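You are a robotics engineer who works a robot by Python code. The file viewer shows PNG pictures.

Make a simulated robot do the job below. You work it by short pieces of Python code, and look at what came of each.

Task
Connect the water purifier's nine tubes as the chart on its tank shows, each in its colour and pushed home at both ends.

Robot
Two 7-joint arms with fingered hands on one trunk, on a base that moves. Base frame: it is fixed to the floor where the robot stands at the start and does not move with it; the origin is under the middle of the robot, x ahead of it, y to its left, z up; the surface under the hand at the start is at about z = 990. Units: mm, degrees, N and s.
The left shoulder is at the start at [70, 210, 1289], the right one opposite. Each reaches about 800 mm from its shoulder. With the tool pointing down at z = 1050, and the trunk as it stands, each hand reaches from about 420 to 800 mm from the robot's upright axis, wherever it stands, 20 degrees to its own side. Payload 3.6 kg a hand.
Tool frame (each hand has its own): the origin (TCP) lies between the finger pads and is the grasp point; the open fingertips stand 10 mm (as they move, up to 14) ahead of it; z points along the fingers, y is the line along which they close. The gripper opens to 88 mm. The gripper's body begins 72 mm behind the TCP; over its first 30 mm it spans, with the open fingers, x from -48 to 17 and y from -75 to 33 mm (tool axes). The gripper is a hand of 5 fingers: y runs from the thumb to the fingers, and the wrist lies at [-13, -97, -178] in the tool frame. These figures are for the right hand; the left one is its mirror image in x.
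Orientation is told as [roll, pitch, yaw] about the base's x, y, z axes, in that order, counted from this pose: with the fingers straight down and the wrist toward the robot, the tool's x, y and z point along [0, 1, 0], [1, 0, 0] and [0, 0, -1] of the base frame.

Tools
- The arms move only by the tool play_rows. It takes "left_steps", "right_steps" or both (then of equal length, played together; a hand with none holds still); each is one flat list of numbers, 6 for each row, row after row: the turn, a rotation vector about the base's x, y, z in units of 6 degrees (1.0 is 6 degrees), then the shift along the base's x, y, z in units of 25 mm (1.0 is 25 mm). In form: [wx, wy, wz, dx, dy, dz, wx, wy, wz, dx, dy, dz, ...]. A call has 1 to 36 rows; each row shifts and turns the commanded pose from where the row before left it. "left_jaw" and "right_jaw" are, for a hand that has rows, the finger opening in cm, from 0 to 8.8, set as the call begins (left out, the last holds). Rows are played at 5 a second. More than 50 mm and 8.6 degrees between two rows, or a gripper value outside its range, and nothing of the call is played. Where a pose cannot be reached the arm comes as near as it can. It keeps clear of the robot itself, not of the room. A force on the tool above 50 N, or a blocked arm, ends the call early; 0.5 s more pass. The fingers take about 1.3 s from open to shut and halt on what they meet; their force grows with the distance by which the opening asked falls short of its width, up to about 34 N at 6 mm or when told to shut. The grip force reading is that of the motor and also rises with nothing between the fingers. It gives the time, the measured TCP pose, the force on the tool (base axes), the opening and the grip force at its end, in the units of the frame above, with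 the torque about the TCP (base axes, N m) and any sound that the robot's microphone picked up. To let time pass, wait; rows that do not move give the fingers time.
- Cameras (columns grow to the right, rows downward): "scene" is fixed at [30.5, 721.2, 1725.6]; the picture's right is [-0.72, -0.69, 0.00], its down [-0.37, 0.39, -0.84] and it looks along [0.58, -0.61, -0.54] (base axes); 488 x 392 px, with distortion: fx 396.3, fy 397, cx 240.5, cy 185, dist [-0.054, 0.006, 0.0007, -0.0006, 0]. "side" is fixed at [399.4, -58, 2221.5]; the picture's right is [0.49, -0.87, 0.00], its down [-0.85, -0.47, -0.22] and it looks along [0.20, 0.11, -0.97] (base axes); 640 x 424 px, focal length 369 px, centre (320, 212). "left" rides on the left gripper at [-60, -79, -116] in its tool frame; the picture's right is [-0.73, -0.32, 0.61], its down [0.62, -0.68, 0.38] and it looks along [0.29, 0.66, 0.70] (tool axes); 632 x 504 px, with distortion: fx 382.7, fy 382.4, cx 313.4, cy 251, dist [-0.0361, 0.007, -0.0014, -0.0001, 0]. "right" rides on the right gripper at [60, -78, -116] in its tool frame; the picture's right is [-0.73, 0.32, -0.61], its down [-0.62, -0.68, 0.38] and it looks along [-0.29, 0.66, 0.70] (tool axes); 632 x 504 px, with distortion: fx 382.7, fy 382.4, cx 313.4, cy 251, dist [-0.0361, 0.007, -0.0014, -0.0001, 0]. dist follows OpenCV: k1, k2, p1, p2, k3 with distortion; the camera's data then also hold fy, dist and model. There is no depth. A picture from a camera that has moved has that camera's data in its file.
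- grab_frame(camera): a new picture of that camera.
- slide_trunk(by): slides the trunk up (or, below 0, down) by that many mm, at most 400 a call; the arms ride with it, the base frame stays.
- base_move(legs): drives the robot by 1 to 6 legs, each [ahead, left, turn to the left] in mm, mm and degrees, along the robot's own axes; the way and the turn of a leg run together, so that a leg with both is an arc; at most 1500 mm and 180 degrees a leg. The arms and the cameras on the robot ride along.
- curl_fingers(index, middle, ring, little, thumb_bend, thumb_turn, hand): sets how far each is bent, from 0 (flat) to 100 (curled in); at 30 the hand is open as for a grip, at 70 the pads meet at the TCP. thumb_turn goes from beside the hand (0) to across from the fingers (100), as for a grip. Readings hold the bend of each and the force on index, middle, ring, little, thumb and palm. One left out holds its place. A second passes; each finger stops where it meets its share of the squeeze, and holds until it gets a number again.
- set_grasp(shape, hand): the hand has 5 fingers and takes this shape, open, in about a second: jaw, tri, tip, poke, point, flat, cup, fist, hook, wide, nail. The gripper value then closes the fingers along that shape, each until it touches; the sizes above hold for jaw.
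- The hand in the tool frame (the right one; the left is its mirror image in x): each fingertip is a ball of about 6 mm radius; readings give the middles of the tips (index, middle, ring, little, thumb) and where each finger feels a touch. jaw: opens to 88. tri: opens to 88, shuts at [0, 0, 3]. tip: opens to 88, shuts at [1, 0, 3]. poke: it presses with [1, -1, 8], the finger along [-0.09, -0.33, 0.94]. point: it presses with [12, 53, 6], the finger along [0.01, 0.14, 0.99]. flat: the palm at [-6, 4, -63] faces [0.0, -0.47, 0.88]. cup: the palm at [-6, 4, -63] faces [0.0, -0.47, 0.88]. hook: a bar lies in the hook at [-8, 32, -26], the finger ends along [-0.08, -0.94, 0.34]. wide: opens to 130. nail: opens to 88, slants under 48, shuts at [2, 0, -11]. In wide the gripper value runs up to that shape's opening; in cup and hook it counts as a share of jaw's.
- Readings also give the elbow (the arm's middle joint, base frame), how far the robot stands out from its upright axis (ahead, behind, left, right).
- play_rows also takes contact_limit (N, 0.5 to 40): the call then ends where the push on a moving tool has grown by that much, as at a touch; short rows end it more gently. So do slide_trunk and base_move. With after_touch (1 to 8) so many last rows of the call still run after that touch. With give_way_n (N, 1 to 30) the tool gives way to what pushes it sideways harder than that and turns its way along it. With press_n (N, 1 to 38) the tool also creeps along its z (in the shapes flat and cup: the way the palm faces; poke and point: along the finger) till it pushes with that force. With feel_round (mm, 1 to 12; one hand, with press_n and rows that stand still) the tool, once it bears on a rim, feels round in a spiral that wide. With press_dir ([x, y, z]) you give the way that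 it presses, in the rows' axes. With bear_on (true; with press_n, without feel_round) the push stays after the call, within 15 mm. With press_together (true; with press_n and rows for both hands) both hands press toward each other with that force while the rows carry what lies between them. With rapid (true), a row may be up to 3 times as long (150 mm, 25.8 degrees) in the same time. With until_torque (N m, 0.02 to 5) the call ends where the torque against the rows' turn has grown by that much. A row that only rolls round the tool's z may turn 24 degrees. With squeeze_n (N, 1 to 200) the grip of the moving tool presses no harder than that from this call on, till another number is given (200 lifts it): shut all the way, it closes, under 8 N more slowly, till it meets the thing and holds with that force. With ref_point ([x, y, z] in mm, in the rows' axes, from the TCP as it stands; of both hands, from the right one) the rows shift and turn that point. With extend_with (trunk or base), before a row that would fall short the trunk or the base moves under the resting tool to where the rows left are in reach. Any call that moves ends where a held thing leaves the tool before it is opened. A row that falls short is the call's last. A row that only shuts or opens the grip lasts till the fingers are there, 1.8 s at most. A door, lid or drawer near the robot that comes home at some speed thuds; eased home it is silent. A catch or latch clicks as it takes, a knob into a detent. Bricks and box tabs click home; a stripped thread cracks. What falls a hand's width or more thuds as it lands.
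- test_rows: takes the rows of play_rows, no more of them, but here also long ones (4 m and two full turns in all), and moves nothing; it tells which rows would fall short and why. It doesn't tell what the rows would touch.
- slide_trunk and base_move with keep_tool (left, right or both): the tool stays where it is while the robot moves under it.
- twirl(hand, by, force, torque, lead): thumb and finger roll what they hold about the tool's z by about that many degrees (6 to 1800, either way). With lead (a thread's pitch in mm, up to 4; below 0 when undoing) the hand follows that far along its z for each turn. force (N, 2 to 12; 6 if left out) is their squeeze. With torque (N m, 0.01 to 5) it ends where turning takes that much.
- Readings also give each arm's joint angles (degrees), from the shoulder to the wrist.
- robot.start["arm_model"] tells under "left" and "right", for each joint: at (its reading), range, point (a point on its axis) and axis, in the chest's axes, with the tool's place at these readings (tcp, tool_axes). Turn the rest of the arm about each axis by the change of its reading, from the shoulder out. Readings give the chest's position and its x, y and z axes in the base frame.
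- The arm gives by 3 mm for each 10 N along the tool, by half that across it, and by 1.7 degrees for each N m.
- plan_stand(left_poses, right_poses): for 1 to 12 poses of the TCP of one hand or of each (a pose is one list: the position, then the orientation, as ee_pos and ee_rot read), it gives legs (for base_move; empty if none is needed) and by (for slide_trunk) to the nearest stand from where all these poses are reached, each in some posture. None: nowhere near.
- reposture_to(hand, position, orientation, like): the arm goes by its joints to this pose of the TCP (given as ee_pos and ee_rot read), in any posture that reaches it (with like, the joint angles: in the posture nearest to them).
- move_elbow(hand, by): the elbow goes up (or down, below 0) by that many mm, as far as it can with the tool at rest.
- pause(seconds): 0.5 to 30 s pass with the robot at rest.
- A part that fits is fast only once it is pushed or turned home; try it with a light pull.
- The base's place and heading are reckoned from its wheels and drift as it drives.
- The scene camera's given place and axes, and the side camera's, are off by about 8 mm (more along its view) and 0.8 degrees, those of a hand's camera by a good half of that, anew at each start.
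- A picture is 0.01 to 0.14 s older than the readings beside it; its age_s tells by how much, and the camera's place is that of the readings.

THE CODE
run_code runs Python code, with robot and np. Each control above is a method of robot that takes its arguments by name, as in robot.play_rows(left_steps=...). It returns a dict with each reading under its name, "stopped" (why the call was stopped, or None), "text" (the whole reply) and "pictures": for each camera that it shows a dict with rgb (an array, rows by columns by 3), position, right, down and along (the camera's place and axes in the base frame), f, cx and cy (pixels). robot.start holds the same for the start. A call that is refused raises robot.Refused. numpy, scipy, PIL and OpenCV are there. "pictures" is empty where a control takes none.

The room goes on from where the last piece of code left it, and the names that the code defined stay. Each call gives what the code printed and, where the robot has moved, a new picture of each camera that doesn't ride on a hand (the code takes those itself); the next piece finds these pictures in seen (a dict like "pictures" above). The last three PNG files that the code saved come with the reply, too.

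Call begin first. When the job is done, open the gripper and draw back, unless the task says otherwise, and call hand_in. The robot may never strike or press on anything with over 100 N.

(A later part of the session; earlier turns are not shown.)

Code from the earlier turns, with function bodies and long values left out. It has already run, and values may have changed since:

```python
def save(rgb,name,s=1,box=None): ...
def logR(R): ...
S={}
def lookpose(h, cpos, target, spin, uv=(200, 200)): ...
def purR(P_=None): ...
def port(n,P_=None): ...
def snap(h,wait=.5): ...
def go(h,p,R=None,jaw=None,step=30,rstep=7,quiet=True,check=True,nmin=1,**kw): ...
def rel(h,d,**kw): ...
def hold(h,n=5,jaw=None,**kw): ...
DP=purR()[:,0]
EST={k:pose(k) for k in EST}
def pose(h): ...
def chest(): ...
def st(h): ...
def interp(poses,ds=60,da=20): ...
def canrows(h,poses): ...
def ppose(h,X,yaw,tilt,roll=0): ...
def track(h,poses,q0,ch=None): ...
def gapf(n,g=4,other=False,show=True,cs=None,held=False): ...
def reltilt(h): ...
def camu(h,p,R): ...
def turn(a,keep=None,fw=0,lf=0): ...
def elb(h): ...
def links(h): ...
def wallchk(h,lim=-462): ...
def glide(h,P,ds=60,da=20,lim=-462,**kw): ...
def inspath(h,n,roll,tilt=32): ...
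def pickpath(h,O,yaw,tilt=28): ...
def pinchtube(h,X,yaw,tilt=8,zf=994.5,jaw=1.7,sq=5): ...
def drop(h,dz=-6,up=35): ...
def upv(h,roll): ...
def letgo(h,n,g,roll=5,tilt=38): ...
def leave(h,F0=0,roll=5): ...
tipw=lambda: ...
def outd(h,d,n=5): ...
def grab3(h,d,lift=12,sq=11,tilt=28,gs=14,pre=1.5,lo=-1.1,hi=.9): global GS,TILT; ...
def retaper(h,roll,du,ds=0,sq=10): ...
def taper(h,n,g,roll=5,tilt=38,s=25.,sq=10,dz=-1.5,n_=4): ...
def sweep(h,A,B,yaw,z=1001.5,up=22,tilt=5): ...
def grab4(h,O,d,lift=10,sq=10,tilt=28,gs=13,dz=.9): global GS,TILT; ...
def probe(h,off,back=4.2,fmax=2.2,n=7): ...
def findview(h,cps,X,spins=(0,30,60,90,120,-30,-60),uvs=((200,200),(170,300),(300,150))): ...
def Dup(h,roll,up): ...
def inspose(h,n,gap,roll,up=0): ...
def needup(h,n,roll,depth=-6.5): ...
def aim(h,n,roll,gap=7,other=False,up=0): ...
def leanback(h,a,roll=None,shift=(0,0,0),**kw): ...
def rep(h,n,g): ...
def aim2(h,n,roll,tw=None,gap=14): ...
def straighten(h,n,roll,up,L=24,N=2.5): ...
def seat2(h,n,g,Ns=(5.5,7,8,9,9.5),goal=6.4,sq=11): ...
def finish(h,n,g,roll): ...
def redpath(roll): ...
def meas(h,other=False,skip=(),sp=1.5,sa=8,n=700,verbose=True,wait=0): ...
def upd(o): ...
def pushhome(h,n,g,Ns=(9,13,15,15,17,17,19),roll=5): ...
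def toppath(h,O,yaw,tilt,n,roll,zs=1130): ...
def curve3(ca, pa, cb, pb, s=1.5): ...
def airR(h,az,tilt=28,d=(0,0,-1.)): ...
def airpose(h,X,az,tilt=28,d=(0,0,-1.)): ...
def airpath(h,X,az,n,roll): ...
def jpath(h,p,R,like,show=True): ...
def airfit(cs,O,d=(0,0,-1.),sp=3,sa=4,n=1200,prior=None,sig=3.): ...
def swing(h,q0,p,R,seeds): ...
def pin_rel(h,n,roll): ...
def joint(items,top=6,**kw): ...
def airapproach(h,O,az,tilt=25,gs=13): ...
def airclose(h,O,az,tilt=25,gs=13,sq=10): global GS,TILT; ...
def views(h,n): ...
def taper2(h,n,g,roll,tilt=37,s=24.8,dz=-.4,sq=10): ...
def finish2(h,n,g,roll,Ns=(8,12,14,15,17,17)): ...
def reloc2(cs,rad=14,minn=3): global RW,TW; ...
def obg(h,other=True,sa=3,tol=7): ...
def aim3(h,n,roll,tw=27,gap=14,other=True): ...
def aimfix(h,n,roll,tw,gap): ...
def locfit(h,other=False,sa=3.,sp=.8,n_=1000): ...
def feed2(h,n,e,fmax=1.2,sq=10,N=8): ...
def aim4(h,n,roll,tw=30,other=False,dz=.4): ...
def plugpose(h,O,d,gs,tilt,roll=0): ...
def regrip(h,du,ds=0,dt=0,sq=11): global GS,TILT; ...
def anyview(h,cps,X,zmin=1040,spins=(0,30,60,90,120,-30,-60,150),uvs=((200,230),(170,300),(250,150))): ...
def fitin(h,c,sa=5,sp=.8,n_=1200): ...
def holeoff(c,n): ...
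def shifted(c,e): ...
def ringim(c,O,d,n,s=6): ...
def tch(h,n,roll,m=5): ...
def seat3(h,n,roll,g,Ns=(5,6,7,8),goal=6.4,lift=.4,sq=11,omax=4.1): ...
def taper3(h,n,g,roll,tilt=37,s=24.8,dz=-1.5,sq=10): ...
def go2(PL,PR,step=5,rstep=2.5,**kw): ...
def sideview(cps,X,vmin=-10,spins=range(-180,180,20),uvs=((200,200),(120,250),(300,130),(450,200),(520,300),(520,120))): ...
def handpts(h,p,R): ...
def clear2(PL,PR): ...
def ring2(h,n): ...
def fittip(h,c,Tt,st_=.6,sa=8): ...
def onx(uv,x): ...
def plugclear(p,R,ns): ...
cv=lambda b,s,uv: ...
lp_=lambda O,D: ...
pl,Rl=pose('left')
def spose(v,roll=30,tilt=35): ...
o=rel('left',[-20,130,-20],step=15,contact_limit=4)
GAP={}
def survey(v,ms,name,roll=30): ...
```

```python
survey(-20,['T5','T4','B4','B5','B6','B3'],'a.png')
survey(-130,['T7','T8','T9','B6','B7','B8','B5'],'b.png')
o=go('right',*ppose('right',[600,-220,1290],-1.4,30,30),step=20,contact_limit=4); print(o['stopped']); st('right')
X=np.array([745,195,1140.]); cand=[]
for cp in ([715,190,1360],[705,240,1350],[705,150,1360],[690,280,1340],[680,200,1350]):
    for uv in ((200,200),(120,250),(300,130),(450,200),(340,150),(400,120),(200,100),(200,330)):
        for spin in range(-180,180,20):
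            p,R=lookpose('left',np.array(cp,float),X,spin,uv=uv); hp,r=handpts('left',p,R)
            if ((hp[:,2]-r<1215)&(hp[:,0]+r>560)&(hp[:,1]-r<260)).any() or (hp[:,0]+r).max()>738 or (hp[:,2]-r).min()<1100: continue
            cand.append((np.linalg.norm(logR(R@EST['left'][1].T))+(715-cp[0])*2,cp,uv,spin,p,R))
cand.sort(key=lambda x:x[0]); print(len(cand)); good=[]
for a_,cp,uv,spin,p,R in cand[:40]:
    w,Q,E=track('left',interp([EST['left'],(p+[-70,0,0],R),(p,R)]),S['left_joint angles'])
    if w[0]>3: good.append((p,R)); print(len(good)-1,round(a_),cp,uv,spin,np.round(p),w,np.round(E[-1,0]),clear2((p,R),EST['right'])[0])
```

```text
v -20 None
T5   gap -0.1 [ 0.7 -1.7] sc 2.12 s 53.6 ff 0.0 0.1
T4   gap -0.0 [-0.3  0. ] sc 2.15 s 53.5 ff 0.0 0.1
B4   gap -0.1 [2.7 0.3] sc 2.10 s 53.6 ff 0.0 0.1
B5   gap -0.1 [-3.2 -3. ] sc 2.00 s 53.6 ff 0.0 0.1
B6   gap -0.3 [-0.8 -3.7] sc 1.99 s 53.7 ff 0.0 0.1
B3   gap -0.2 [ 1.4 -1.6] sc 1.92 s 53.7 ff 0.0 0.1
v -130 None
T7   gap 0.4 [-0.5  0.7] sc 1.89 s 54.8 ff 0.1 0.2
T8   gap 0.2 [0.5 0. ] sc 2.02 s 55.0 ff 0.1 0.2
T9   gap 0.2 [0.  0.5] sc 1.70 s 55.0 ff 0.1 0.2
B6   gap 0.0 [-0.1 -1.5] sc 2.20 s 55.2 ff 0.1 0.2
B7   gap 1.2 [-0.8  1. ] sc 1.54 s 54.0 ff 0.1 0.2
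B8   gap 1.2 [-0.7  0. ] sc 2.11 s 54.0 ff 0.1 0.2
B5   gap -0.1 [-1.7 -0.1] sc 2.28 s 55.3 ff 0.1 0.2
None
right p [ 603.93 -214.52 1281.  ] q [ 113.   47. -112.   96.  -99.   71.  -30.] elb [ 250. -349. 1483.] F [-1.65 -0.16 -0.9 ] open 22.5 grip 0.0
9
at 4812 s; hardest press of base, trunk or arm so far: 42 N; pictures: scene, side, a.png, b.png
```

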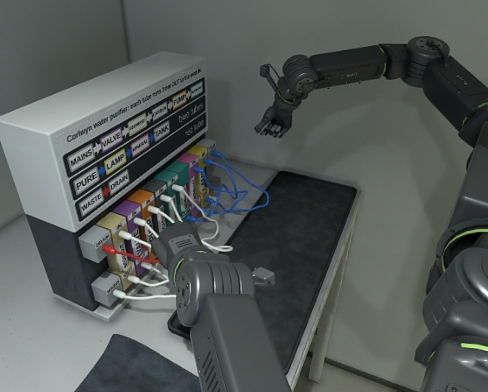

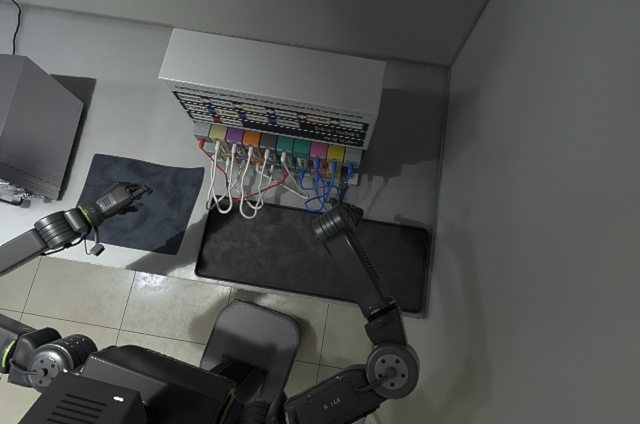

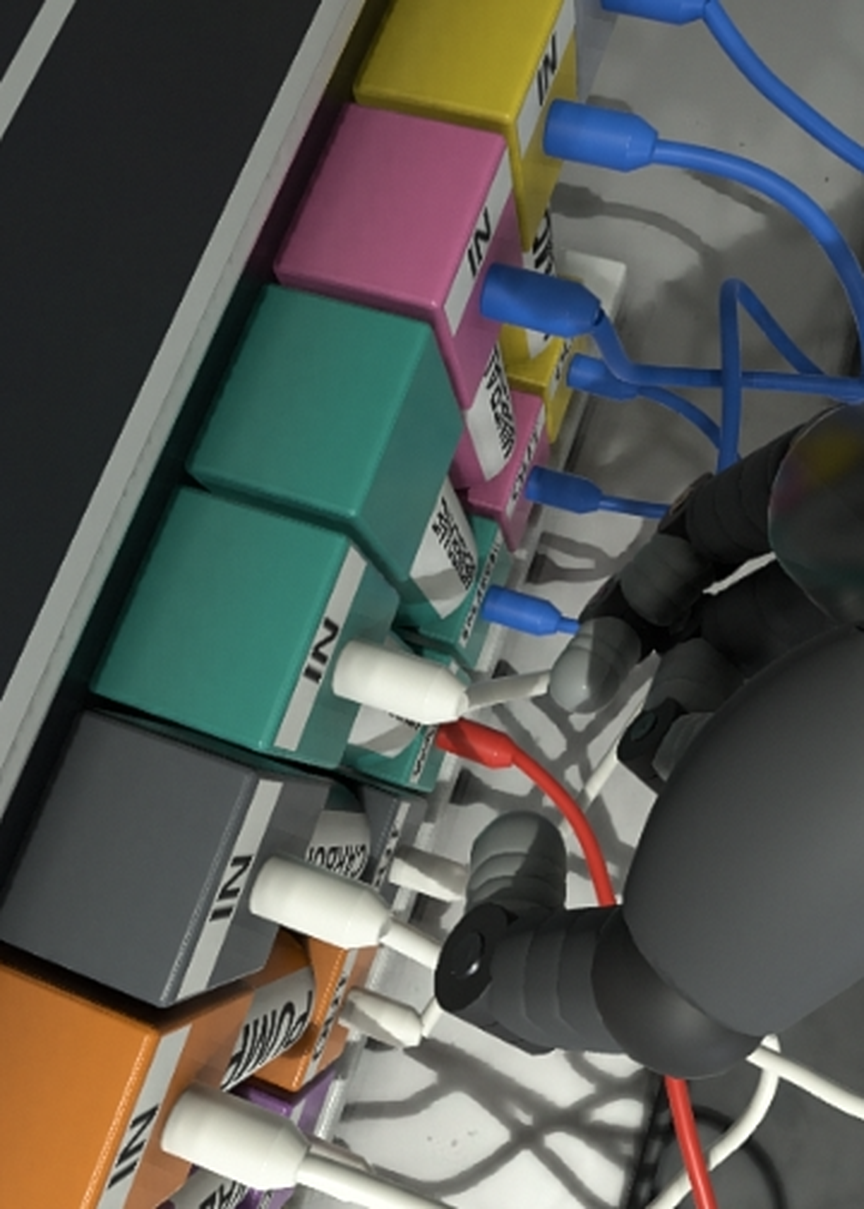

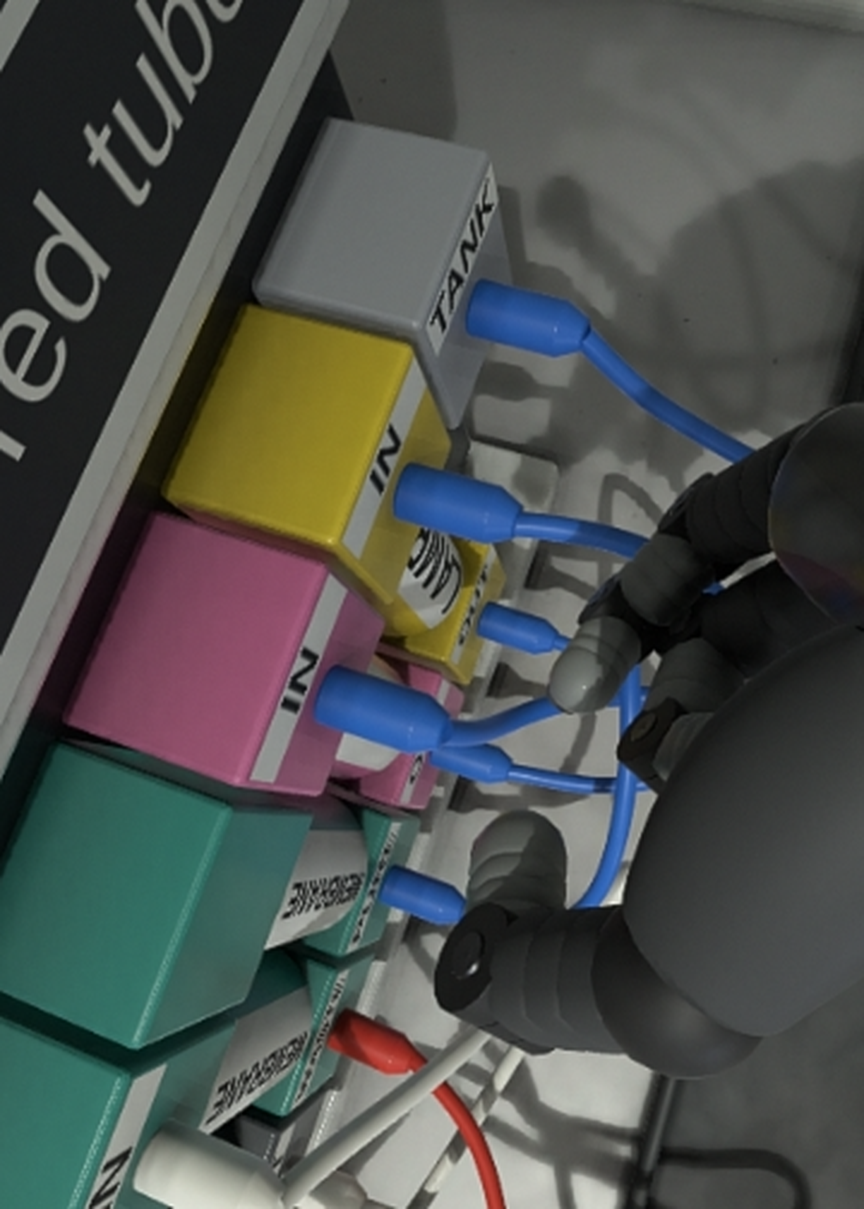

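```python
X=np.array([742,200,1130.]); cand=[]
for cp in ([700,380,1250],[680,360,1280],[660,380,1230],[650,340,1300],[700,420,1200],[620,330,1280],[680,440,1280]):
    for uv in ((200,200),(120,250),(300,130),(450,200),(340,150),(400,120),(200,100),(200,330)):
        for spin in range(-180,180,20):
            p,R=lookpose('left',np.array(cp,float),X,spin,uv=uv); hp,r=handpts('left',p,R)
            if ((hp[:,2]-r<1215)&(hp[:,0]+r>560)&(hp[:,1]-r<265)).any() or ((hp[:,0]+r>735)&(hp[:,1]-r<320)).any() or (hp[:,2]-r).min()<1070 or (hp[:,1]+r).max()>640: continue
            cand.append((np.linalg.norm(logR(R@EST['left'][1].T))+(715-cp[0])*.5,cp,uv,spin,p,R))
cand.sort(key=lambda x:x[0]); print(len(cand)); good=[]
for a_,cp,uv,spin,p,R in cand[:60]:
    w,Q,E=track('left',interp([EST['left'],(p+[-60,0,20],R),(p,R)]),S['left_joint angles'])
    if w[0]>3: good.append((p,R)); print(len(good)-1,round(a_),cp,uv,spin,np.round(p),w,np.round(E[-1,0]),np.round(E[:,0,1].max()))
```

```text
136
at 4812 s; hardest press of base, trunk or arm so far: 42 N; pictures: none, as the robot has not moved
```

```python
def spose(v,roll=30,tilt=35,hh=70): return ppose('right',port('T5')-DP*55+purR()[:,1]*(v+30)+[0,0,hh],-1.4,tilt,roll)
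for v,r_ in ((120,55),(150,55),(170,55),(150,45),(190,60)):
    P=spose(v,r_); w,Q,E=track('right',interp([EST['right'],P]),S['right_joint angles']); hp,r=handpts('right',*P)
    print(v,r_,np.round(w),round(camu('right',*P)),canrows('right',[P])[0],clear2(EST['left'],P)[0],'low',round((hp[:,2]-r).min()))
```

```text
120 55 [15.] -68 True 143 low 1224
150 55 [15.] -68 True 116 low 1224
170 55 [11.] -68 True 98 low 1224
150 45 [9.] -68 True 95 low 1232
190 60 [9.] -68 True 90 low 1220
at 4812 s; hardest press of base, trunk or arm so far: 42 N; pictures: scene, side
```

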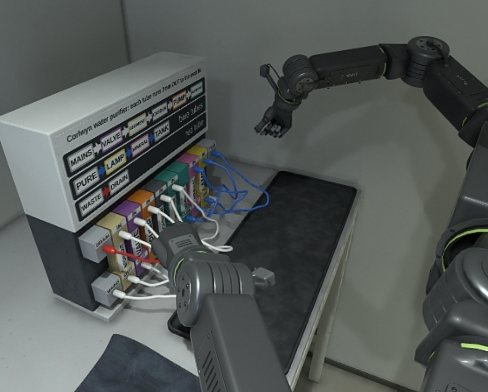

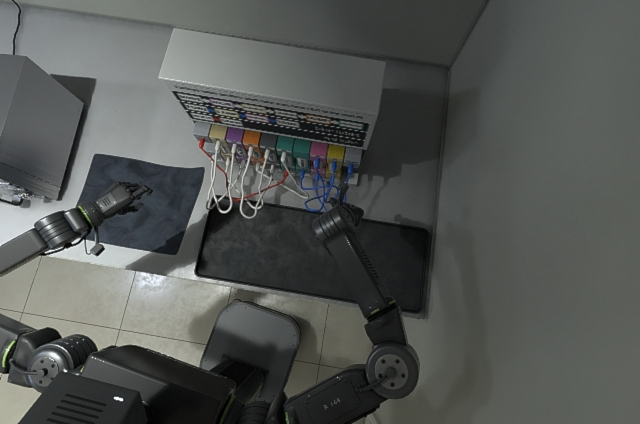

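```python
h='right'
glide('right',[ppose('right',[640,60,1290],-1.4,35,55)])
def survey(v,ms,name,roll=30):
    P=spose(v,roll); assert canrows('right',[P])[0]; o=go('right',*P,step=12,rstep=3,contact_limit=3); print('v',v,o['stopped']); hold('right',3)
    for m in ms:
        print(m,end=''); GAP.setdefault(m,[]).append(round(float(gapf(m,0.,show=False)),1))
    c=snap('right',0); save(c['rgb'],name,2.4,(100,0,460,504)); return c
survey(150,['T3','T2','T1','T0','B3','B2','B1','B0'],'a.png',roll=52)
survey(190,['T3','T2','T1','T0','B3','B2','B1','B0'],'b.png',roll=60)
```

```text
v 150 None
T3   gap -0.1 [0.1 0.1] sc 2.44 s 52.3 ff 0.1 0.0
T2   gap -0.1 [ 1.3 -0.8] sc 2.00 s 52.3 ff 0.1 0.0
T1   gap -0.1 [0.6 1.2] sc 1.83 s 52.3 ff 0.1 0.0
T0   gap -0.2 [ 2.9 -1.6] sc 2.37 s 52.3 ff 0.1 0.0
B3   gap 0.4 [-0.3  0.4] sc 1.16 s 51.8 ff 0.1 0.0
B2   gap 3.7 [-1.3  0.1] sc 1.37 s 48.5 ff 0.1 0.0
B1   gap -0.1 [ 0.6 -2.5] sc 2.18 s 52.3 ff 0.1 0.0
B0   gap -0.0 [1.4 0.2] sc 1.16 s 52.2 ff 0.1 0.0
v 190 None
T3   gap -0.0 [ 0.4 -0. ] sc 1.64 s 54.9 ff 0.0 0.0
T2   gap -0.0 [-0.8 -0.5] sc 1.96 s 54.9 ff 0.0 0.0
T1   gap 0.1 [0.1 2.6] sc 1.87 s 54.8 ff 0.0 0.0
T0   gap -0.1 [1.6 0.4] sc 2.33 s 54.9 ff 0.0 0.0
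B3   gap 0.0 [0.3 1.8] sc 1.81 s 54.8 ff 0.0 0.0
B2   gap 2.4 [3.5 0.5] sc 1.79 s 52.5 ff 0.0 0.0
B1   gap -0.1 [ 0.3 -1.6] sc 2.05 s 54.9 ff 0.0 0.0
B0   gap 0.0 [0.9 0.7] sc 1.92 s 54.8 ff 0.0 0.0
at 4827 s; hardest press of base, trunk or arm so far: 42 N; pictures: scene, side, a.png, b.png
```

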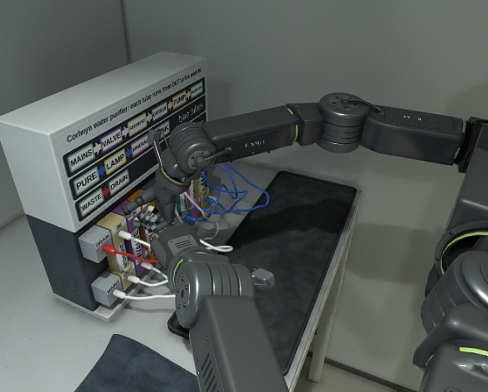

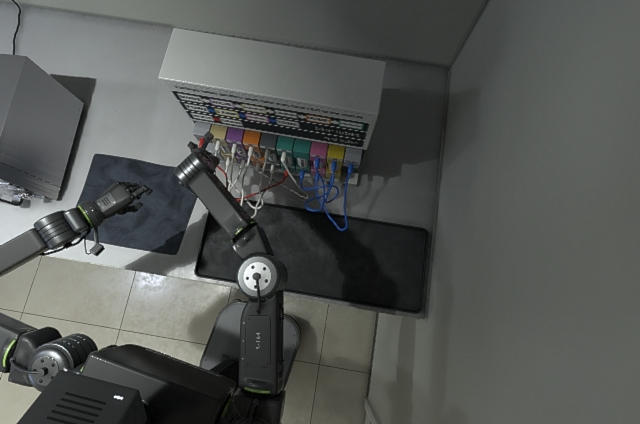

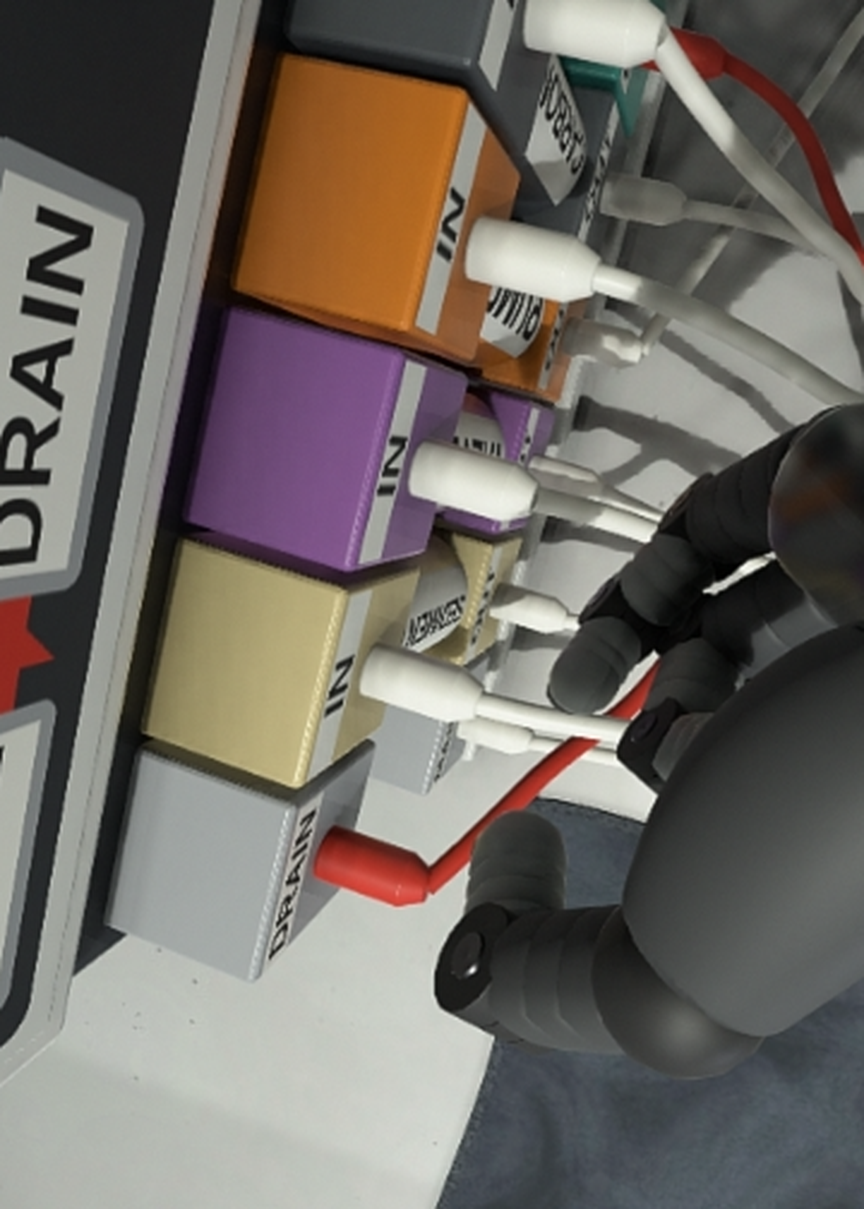

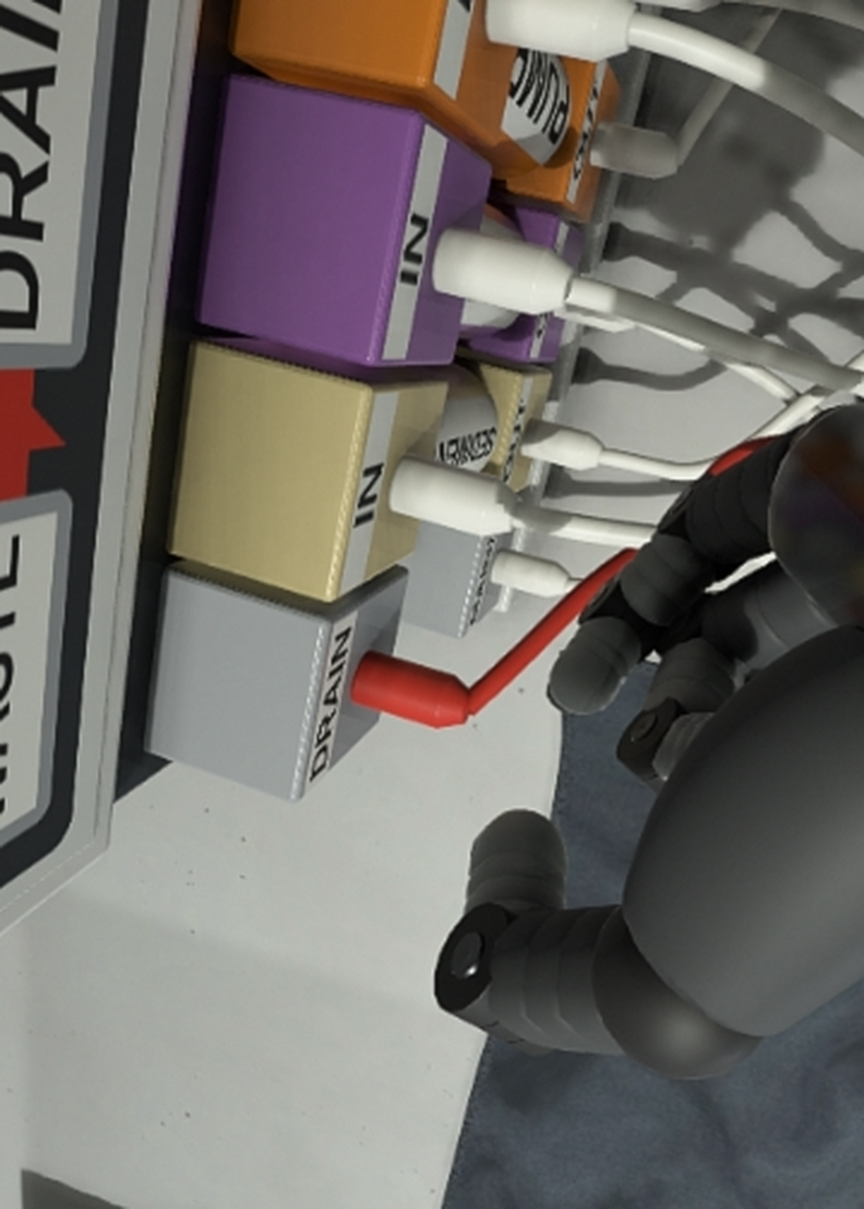

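```python
survey(85,['T3','T2','B3','B2','B1','B4'],'a.png',roll=45)
X=np.array([720,0,1170.]); cand=[]
for cp in ([380,0,1330],[400,-20,1300],[360,0,1280],[420,0,1380]):
    for uv in ((220,200),(250,160),(200,250),(320,130)):
        for spin in range(-180,180,20):
            p,R=lookpose('right',np.array(cp,float),X,spin,uv=uv); hp,r=handpts('right',p,R)
            if (hp[:,0]+r).max()>600 or (hp[:,2]-r).min()<1150 or clear2(EST['left'],(p,R))[0]<40: continue
            cand.append((np.linalg.norm(logR(R@EST['right'][1].T)),cp,uv,spin,p,R))
cand.sort(key=lambda x:x[0]); print(len(cand)); good=[]
for a_,cp,uv,spin,p,R in cand[:25]:
    w,Q,E=track('right',interp([EST['right'],(EST['right'][0]+[-100,-60,30],EST['right'][1]),(p,R)]),S['right_joint angles'])
    if w[0]>3: good.append((p,R)); print(len(good)-1,round(a_),cp,uv,spin,np.round(p),w,np.round(E[-1,0]))
```

```text
v 85 None
T3   gap 0.5 [ 0.4 -1.4] sc 2.03 s 53.9 ff 0.0 0.0
T2   gap 0.0 [ 0.3 -0.2] sc 2.02 s 54.3 ff 0.0 0.0
B3   gap 3.8 [-2.5  1.4] sc 1.60 s 50.6 ff 0.0 0.0
B2   gap 0.5 [-2.4 -0.5] sc 2.03 s 53.9 ff 0.0 0.0
B1   gap 2.0 [-2.2 -1.1] sc 1.61 s 52.4 ff 0.0 0.0
B4   gap -0.1 [ 0.6 -1.3] sc 1.89 s 54.4 ff 0.0 0.0
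272
0 30 [420, 0, 1380] (200, 250) 80 [ 512.   22. 1261.] [7.35] [ 322. -181. 1562.]
1 31 [420, 0, 1380] (220, 200) 80 [ 512.   41. 1266.] [8.14] [ 327. -208. 1539.]
2 34 [420, 0, 1380] (220, 200) 60 [ 505.   25. 1256.] [8.23] [ 317. -244. 1528.]
3 35 [420, 0, 1380] (250, 160) 80 [ 514.   57. 1275.] [8.46] [ 331. -230. 1513.]
4 35 [420, 0, 1380] (200, 250) 60 [ 509.    5. 1257.] [6.72] [ 315. -212. 1555.]
5 36 [420, 0, 1380] (250, 160) 60 [ 504.   43. 1261.] [7.8] [ 317. -267. 1499.]
6 37 [420, 0, 1380] (200, 250) 100 [ 517.   36. 1269.] [8.68] [ 324. -163. 1565.]
7 39 [420, 0, 1380] (220, 200) 100 [ 521.   53. 1279.] [7.75] [ 330. -182. 1548.]
8 43 [420, 0, 1380] (250, 160) 100 [ 526.   65. 1293.] [6.27] [ 335. -193. 1534.]
9 46 [420, 0, 1380] (220, 200) 40 [ 502.    5. 1252.] [7.27] [ 299. -281. 1516.]
10 46 [420, 0, 1380] (250, 160) 40 [ 497.   23. 1251.] [7.61] [ 296. -301. 1489.]
11 48 [420, 0, 1380] (200, 250) 40 [ 510.  -13. 1258.] [7.39] [ 302. -254. 1542.]
at 4832 s; hardest press of base, trunk or arm so far: 42 N; pictures: scene, side, a.png
```

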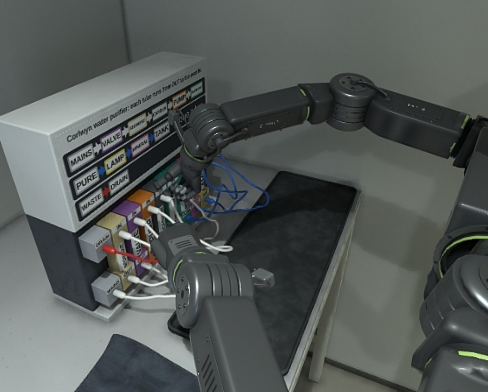

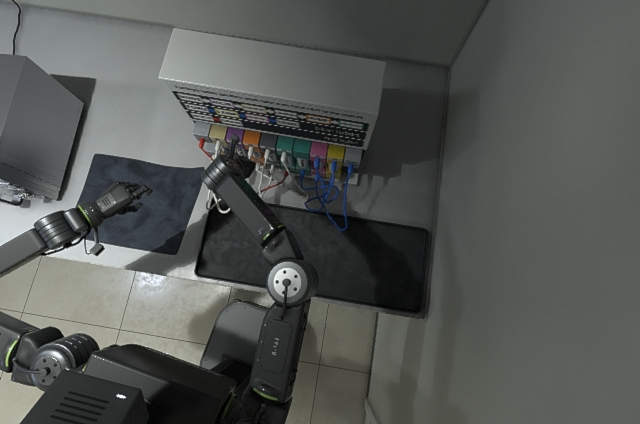

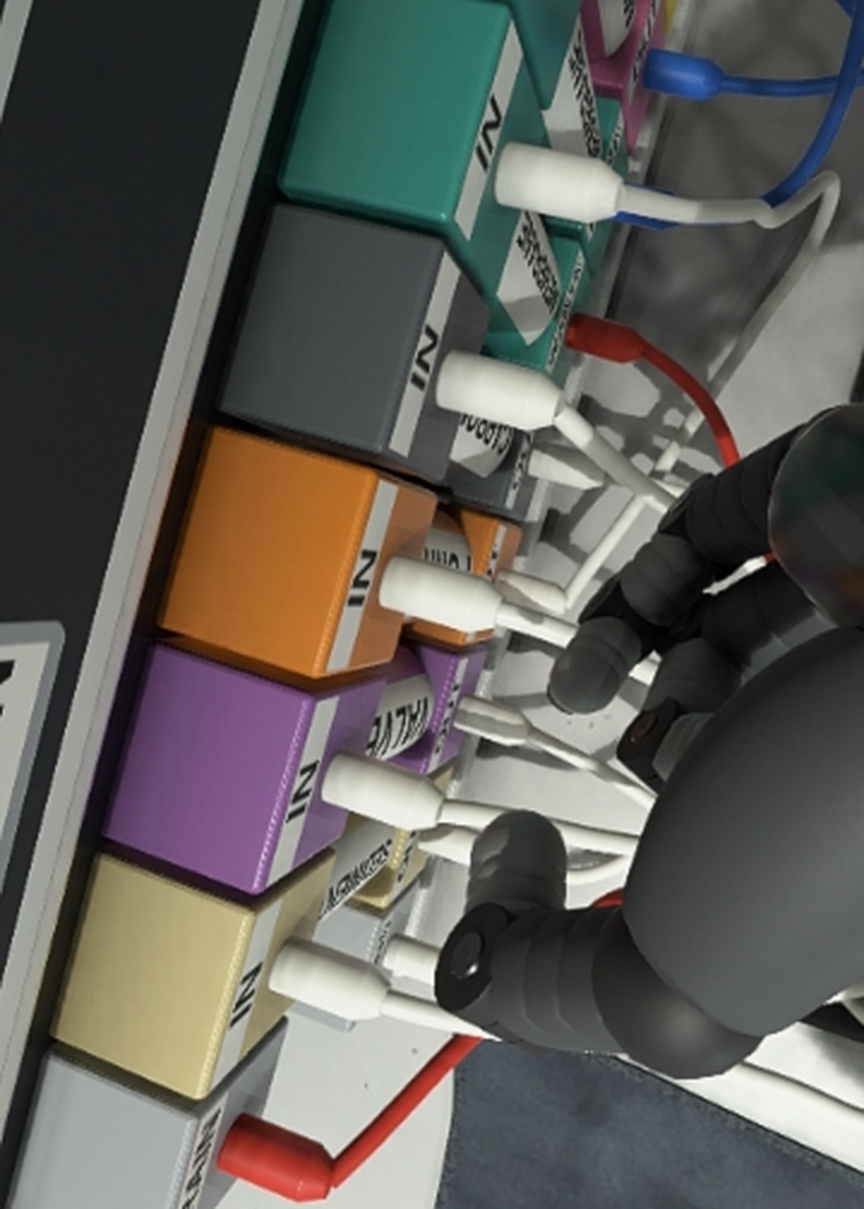

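```python
p,R=good[1]
glide('right',[(EST['right'][0]+[-100,-60,30],EST['right'][1]),(p,R)]); hold('right',3)
c=snap('right'); im=np.asarray(c['rgb']); save(np.ascontiguousarray(np.rot90(im,-1)),'a.png',2.2)
cl=snap('left',0); save(cl['rgb'],'b.png',2)
```

```text
at 4839 s; hardest press of base, trunk or arm so far: 42 N; pictures: scene, side, a.png, b.png
```

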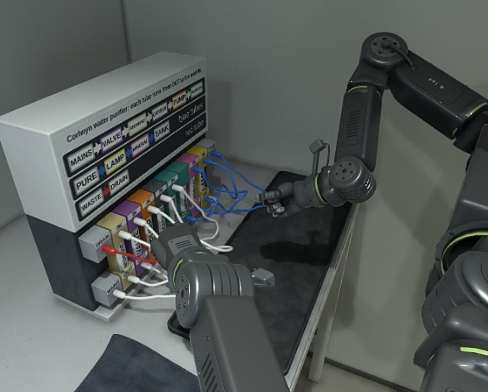

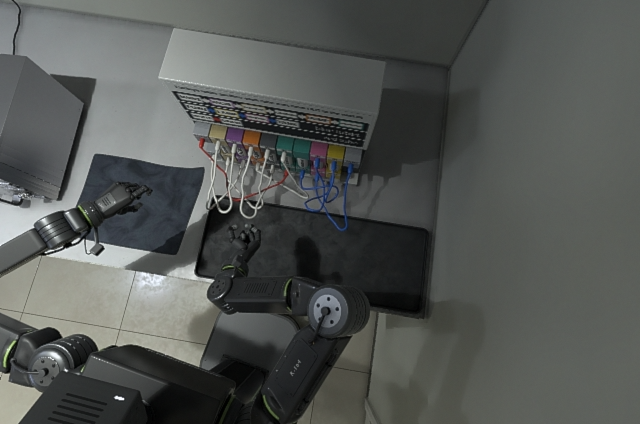

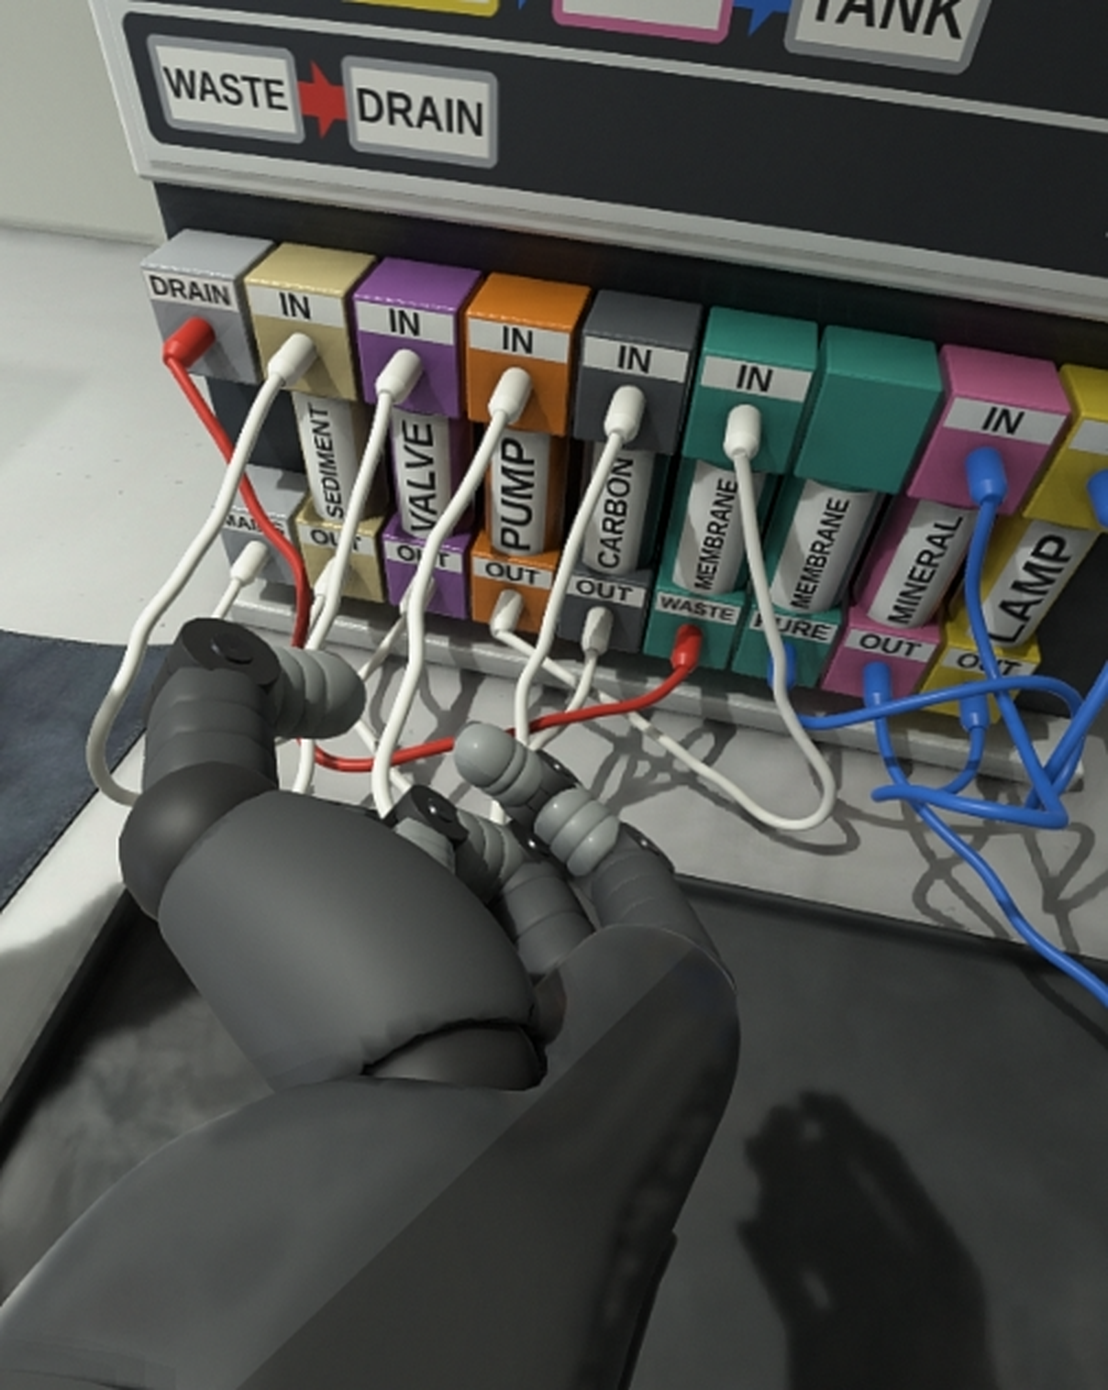

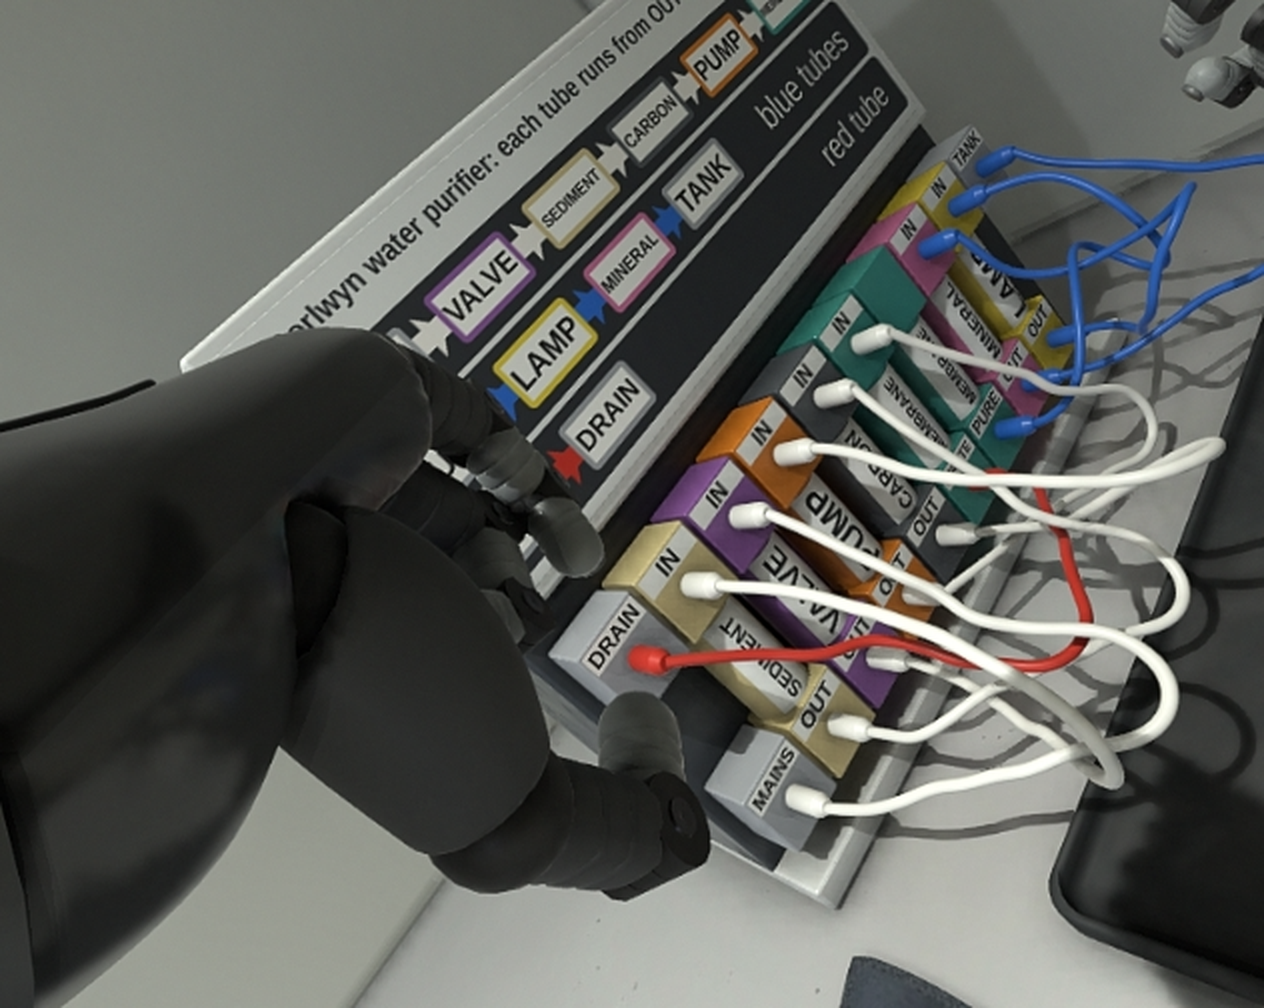

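```python
h='right'; n='B8'
for r_,t_ in ((80,25),(75,25),(85,25),(80,30),(80,20)):
    Pg=ppose(h,port(n)-DP*25.5,-1.4,t_,r_); Pa=(Pg[0]+[-10,-85,15],Pg[1]); Pb=(Pg[0]+[-20,-110,60],Pg[1]); Pc=ppose(h,[560,-300,1260],-1.4,30,60)
    w,Q,E=track(h,interp([EST[h],Pc,Pb,Pa,Pg]),S['right_joint angles']); hp,r=handpts(h,*Pg)
    print(r_,t_,np.round(w),np.round(Q[-1,0]),'elbow min',np.round(E[:,0].min(0)),'cam',np.round(hp[20]),'wrist',np.round(hp[19]),'low',round((hp[:,2]-r).min()),canrows(h,[Pc,Pb,Pa,Pg]))
print(port(n))
```

```text
80 25 [-70.] [ 69.  21. -93.  26. -39.  56. -94.] elbow min [ 162. -403. 1295.] cam [ 727. -284. 1158.] wrist [ 635. -303. 1181.] low 1007 (False, 'right hand would fall short: row 13, 14, 15 (row 13: the arm is stretched; short by 40.0 mm and 4.0 degrees; the last pose is in reach with the trunk moved by -150.0 mm; with extend_with the robot looks for a place from which the rows are in reach)')
75 25 [-63.] [ 71.  23. -95.  33. -46.  51. -88.] elbow min [ 162. -403. 1303.] cam [ 728. -275. 1167.] wrist [ 635. -292. 1192.] low 1010 (False, 'right hand would fall short: row 13, 14, 15 (row 13: the arm is stretched; short by 34.0 mm and 3.0 degrees; the last pose is in reach with the trunk moved by -100.0 mm; with extend_with the robot looks for a place from which the rows are in reach)')
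85 25 [-77.] [ 68.  22. -92.  26. -34.  58. -97.] elbow min [ 162. -403. 1290.] cam [ 727. -292. 1148.] wrist [ 634. -313. 1170.] low 1004 (False, 'right hand would fall short: row 12, 13, 14, 15 (row 12: the arm is stretched; short by 7.0 mm and 1.0 degrees; the last pose is in reach with the trunk moved by -150.0 mm; with extend_with the robot looks for a place from which the rows are in reach)')
80 30 [-51.] [  68.   10.  -87.    3.  -40.   62. -100.] elbow min [ 162. -403. 1288.] cam [ 717. -284. 1158.] wrist [ 622. -295. 1180.] low 1007 (False, 'right hand would fall short: row 13, 14, 15 (row 13: the arm is stretched; short by 28.0 mm and 3.0 degrees; the last pose is in reach with the trunk moved by -100.0 mm; with extend_with the robot looks for a place from which the rows are in reach)')
80 20 [-86.] [ 70.  21. -95.  26. -36.  60. -97.] elbow min [ 162. -403. 1298.] cam [ 738. -283. 1158.] wrist [ 647. -311. 1182.] low 1007 (False, 'right hand would fall short: row 12, 13, 14, 15 (row 12: the arm is stretched; short by 11.0 mm and 1.0 degrees; no clear posture reaches the last pose from here; it does with the base 100.0 mm ahead and 0.0 to the left; with extend_with the robot looks for a place from which the rows are in reach)')
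[ 747.69 -179.61 1060.52]
at 4839 s; hardest press of base, trunk or arm so far: 42 N; pictures: scene, side
```

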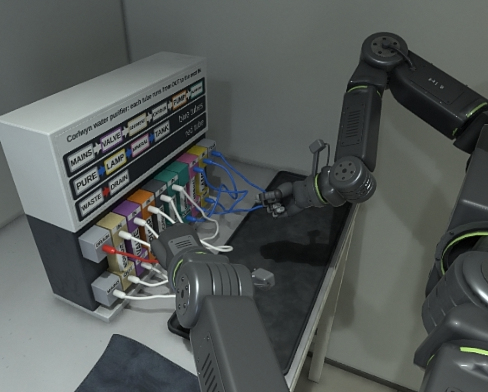

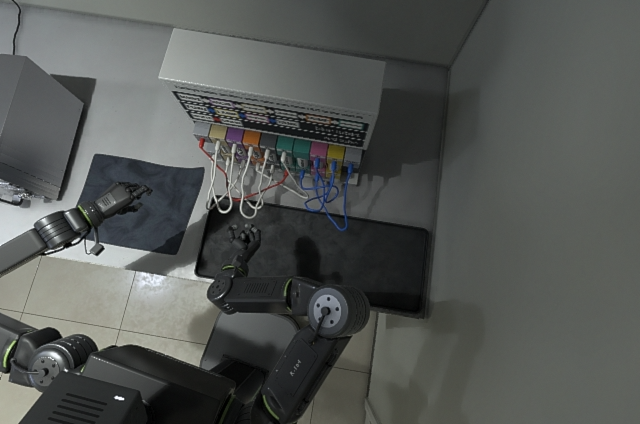

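```python
cp,cR=chest(); print(cp)
for dz in (-120,-160,-200):
  for r_,t_ in ((75,28),(80,28)):
    Pg=ppose(h,port(n)-DP*25.5,-1.4,t_,r_); Pa=(Pg[0]+[-12,-70,15],Pg[1]); Pb=(Pg[0]+[-40,-100,60],Pg[1]); Pc=ppose(h,[560,-280,1200],-1.4,30,60)
    P0=(EST[h][0]+[0,0,dz],EST[h][1])
    w,Q,E=track(h,interp([P0,Pc,Pb,Pa,Pg]),S['right_joint angles'],ch=(cp+[0,0,dz],cR)); hp,r=handpts(h,*Pb)
    print(dz,r_,t_,np.round(w),np.round(Q[-1,0]),'elbow min',np.round(E[:,0].min(0)),'end',np.round(E[-1,0]),'wrist at Pb',np.round(hp[19]))
```

```text
[  39.73  107.66 1401.5 ]
-120 75 28 [-3.] [  84.   23. -102.   31.  -42.   58.  -80.] elbow min [ 165. -399. 1243.] end [ 343. -251. 1246.] wrist at Pb [ 587. -388. 1250.]
-120 80 28 [-13.] [  82.   21. -100.   25.  -37.   62.  -85.] elbow min [ 165. -399. 1234.] end [ 346. -241. 1237.] wrist at Pb [ 587. -399. 1240.]
-160 75 28 [9.] [  89.   25. -105.   36.  -41.   59.  -77.] elbow min [ 164. -396. 1228.] end [ 339. -262. 1231.] wrist at Pb [ 587. -388. 1250.]
-160 80 28 [-5.] [  87.   24. -103.   32.  -36.   62.  -80.] elbow min [ 164. -396. 1216.] end [ 341. -258. 1222.] wrist at Pb [ 587. -399. 1240.]
-200 75 28 [7.] [  94.   26. -107.   38.  -40.   61.  -74.] elbow min [ 165. -392. 1211.] end [ 337. -265. 1215.] wrist at Pb [ 587. -388. 1250.]
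-200 80 28 [-2.] [  92.   25. -105.   35.  -35.   63.  -77.] elbow min [ 165. -392. 1198.] end [ 338. -264. 1206.] wrist at Pb [ 587. -399. 1240.]
at 4839 s; hardest press of base, trunk or arm so far: 42 N; pictures: none, as the robot has not moved
```

```python
h='right'; roll=75
Pc=ppose(h,[545,-250,1330],-1.4,30,55); print(canrows(h,[Pc]))
w,Q,E=track(h,interp([EST[h],Pc]),S['right_joint angles']); print(w,np.round(E[:,0].min(0)))
assert w[0]>2
glide(h,[Pc]); st(h)
o=upd(robot.slide_trunk(by=-160.,contact_limit=8)); print(o['stopped'])
for k in EST: EST[k]=pose(k)
st('left'); st('right'); print(chest()[0])
```

```text
(True, 'every row is in reach')
[9.17] [ 169. -394. 1475.]
right p [ 549.6  -242.34 1326.  ] q [ 124.   63. -118.   99.  -73.   63.  -44.] elb [ 168. -395. 1478.] F [ 0.19  0.25 -0.8 ] open 22.5 grip 0.1
None
left p [ 532.31  278.6  1137.4 ] q [ 104.   95. -103.  135. -109.   26. -160.] elb [ 197.  605. 1238.] F [-0.36  1.4   0.1 ] open 29.8 grip 0.1
right p [ 549.67 -240.35 1165.9 ] q [ 124.   63. -119.  100.  -72.   63.  -44.] elb [ 165. -393. 1325.] F [-0.31  0.64 -0.3 ] open 22.5 grip 0.1
[  38.31  106.04 1243.2 ]
at 4855 s; hardest press of base, trunk or arm so far: 42 N; pictures: scene, side
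```

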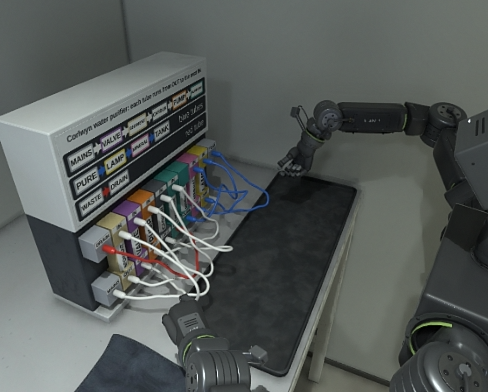

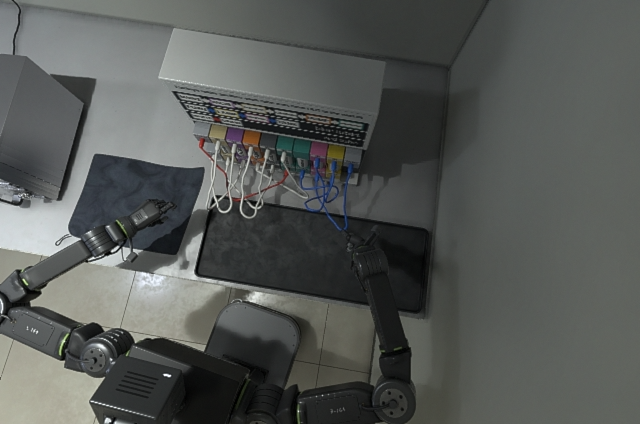

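```python
Pg=ppose(h,port(n)-DP*25.5,-1.4,28,roll); Pb=(Pg[0]+[-45,-100,60],Pg[1]); Pm=ppose(h,[590,-285,1160],-1.4,28,70)
w,Q,E=track(h,interp([EST[h],Pm,Pb]),S['right_joint angles']); print(w,np.round(E[:,0].min(0)),canrows(h,[Pm,Pb]))
o=go(h,*Pm,step=12,rstep=3,contact_limit=4); print(o['stopped']); wallchk(h,-462); ca=snap(h)
o=go(h,*Pb,step=10,rstep=3,contact_limit=4); print(o['stopped']); wallchk(h,-462); cb=snap(h); st(h)
save(ca['rgb'],'a.png',1.5); save(cb['rgb'],'b.png',1.5)
```

```text
[11.88] [ 170. -395. 1263.] (True, 'every row is in reach')
None
None
right p [ 680.68 -269.65 1117.8 ] q [  96.   39. -104.   43.  -42.   68.  -79.] elb [ 296. -325. 1264.] F [-0.11 -0.6  -0.8 ] open 22.5 grip 0.0
at 4864 s; hardest press of base, trunk or arm so far: 42 N; pictures: scene, side, a.png, b.png
```

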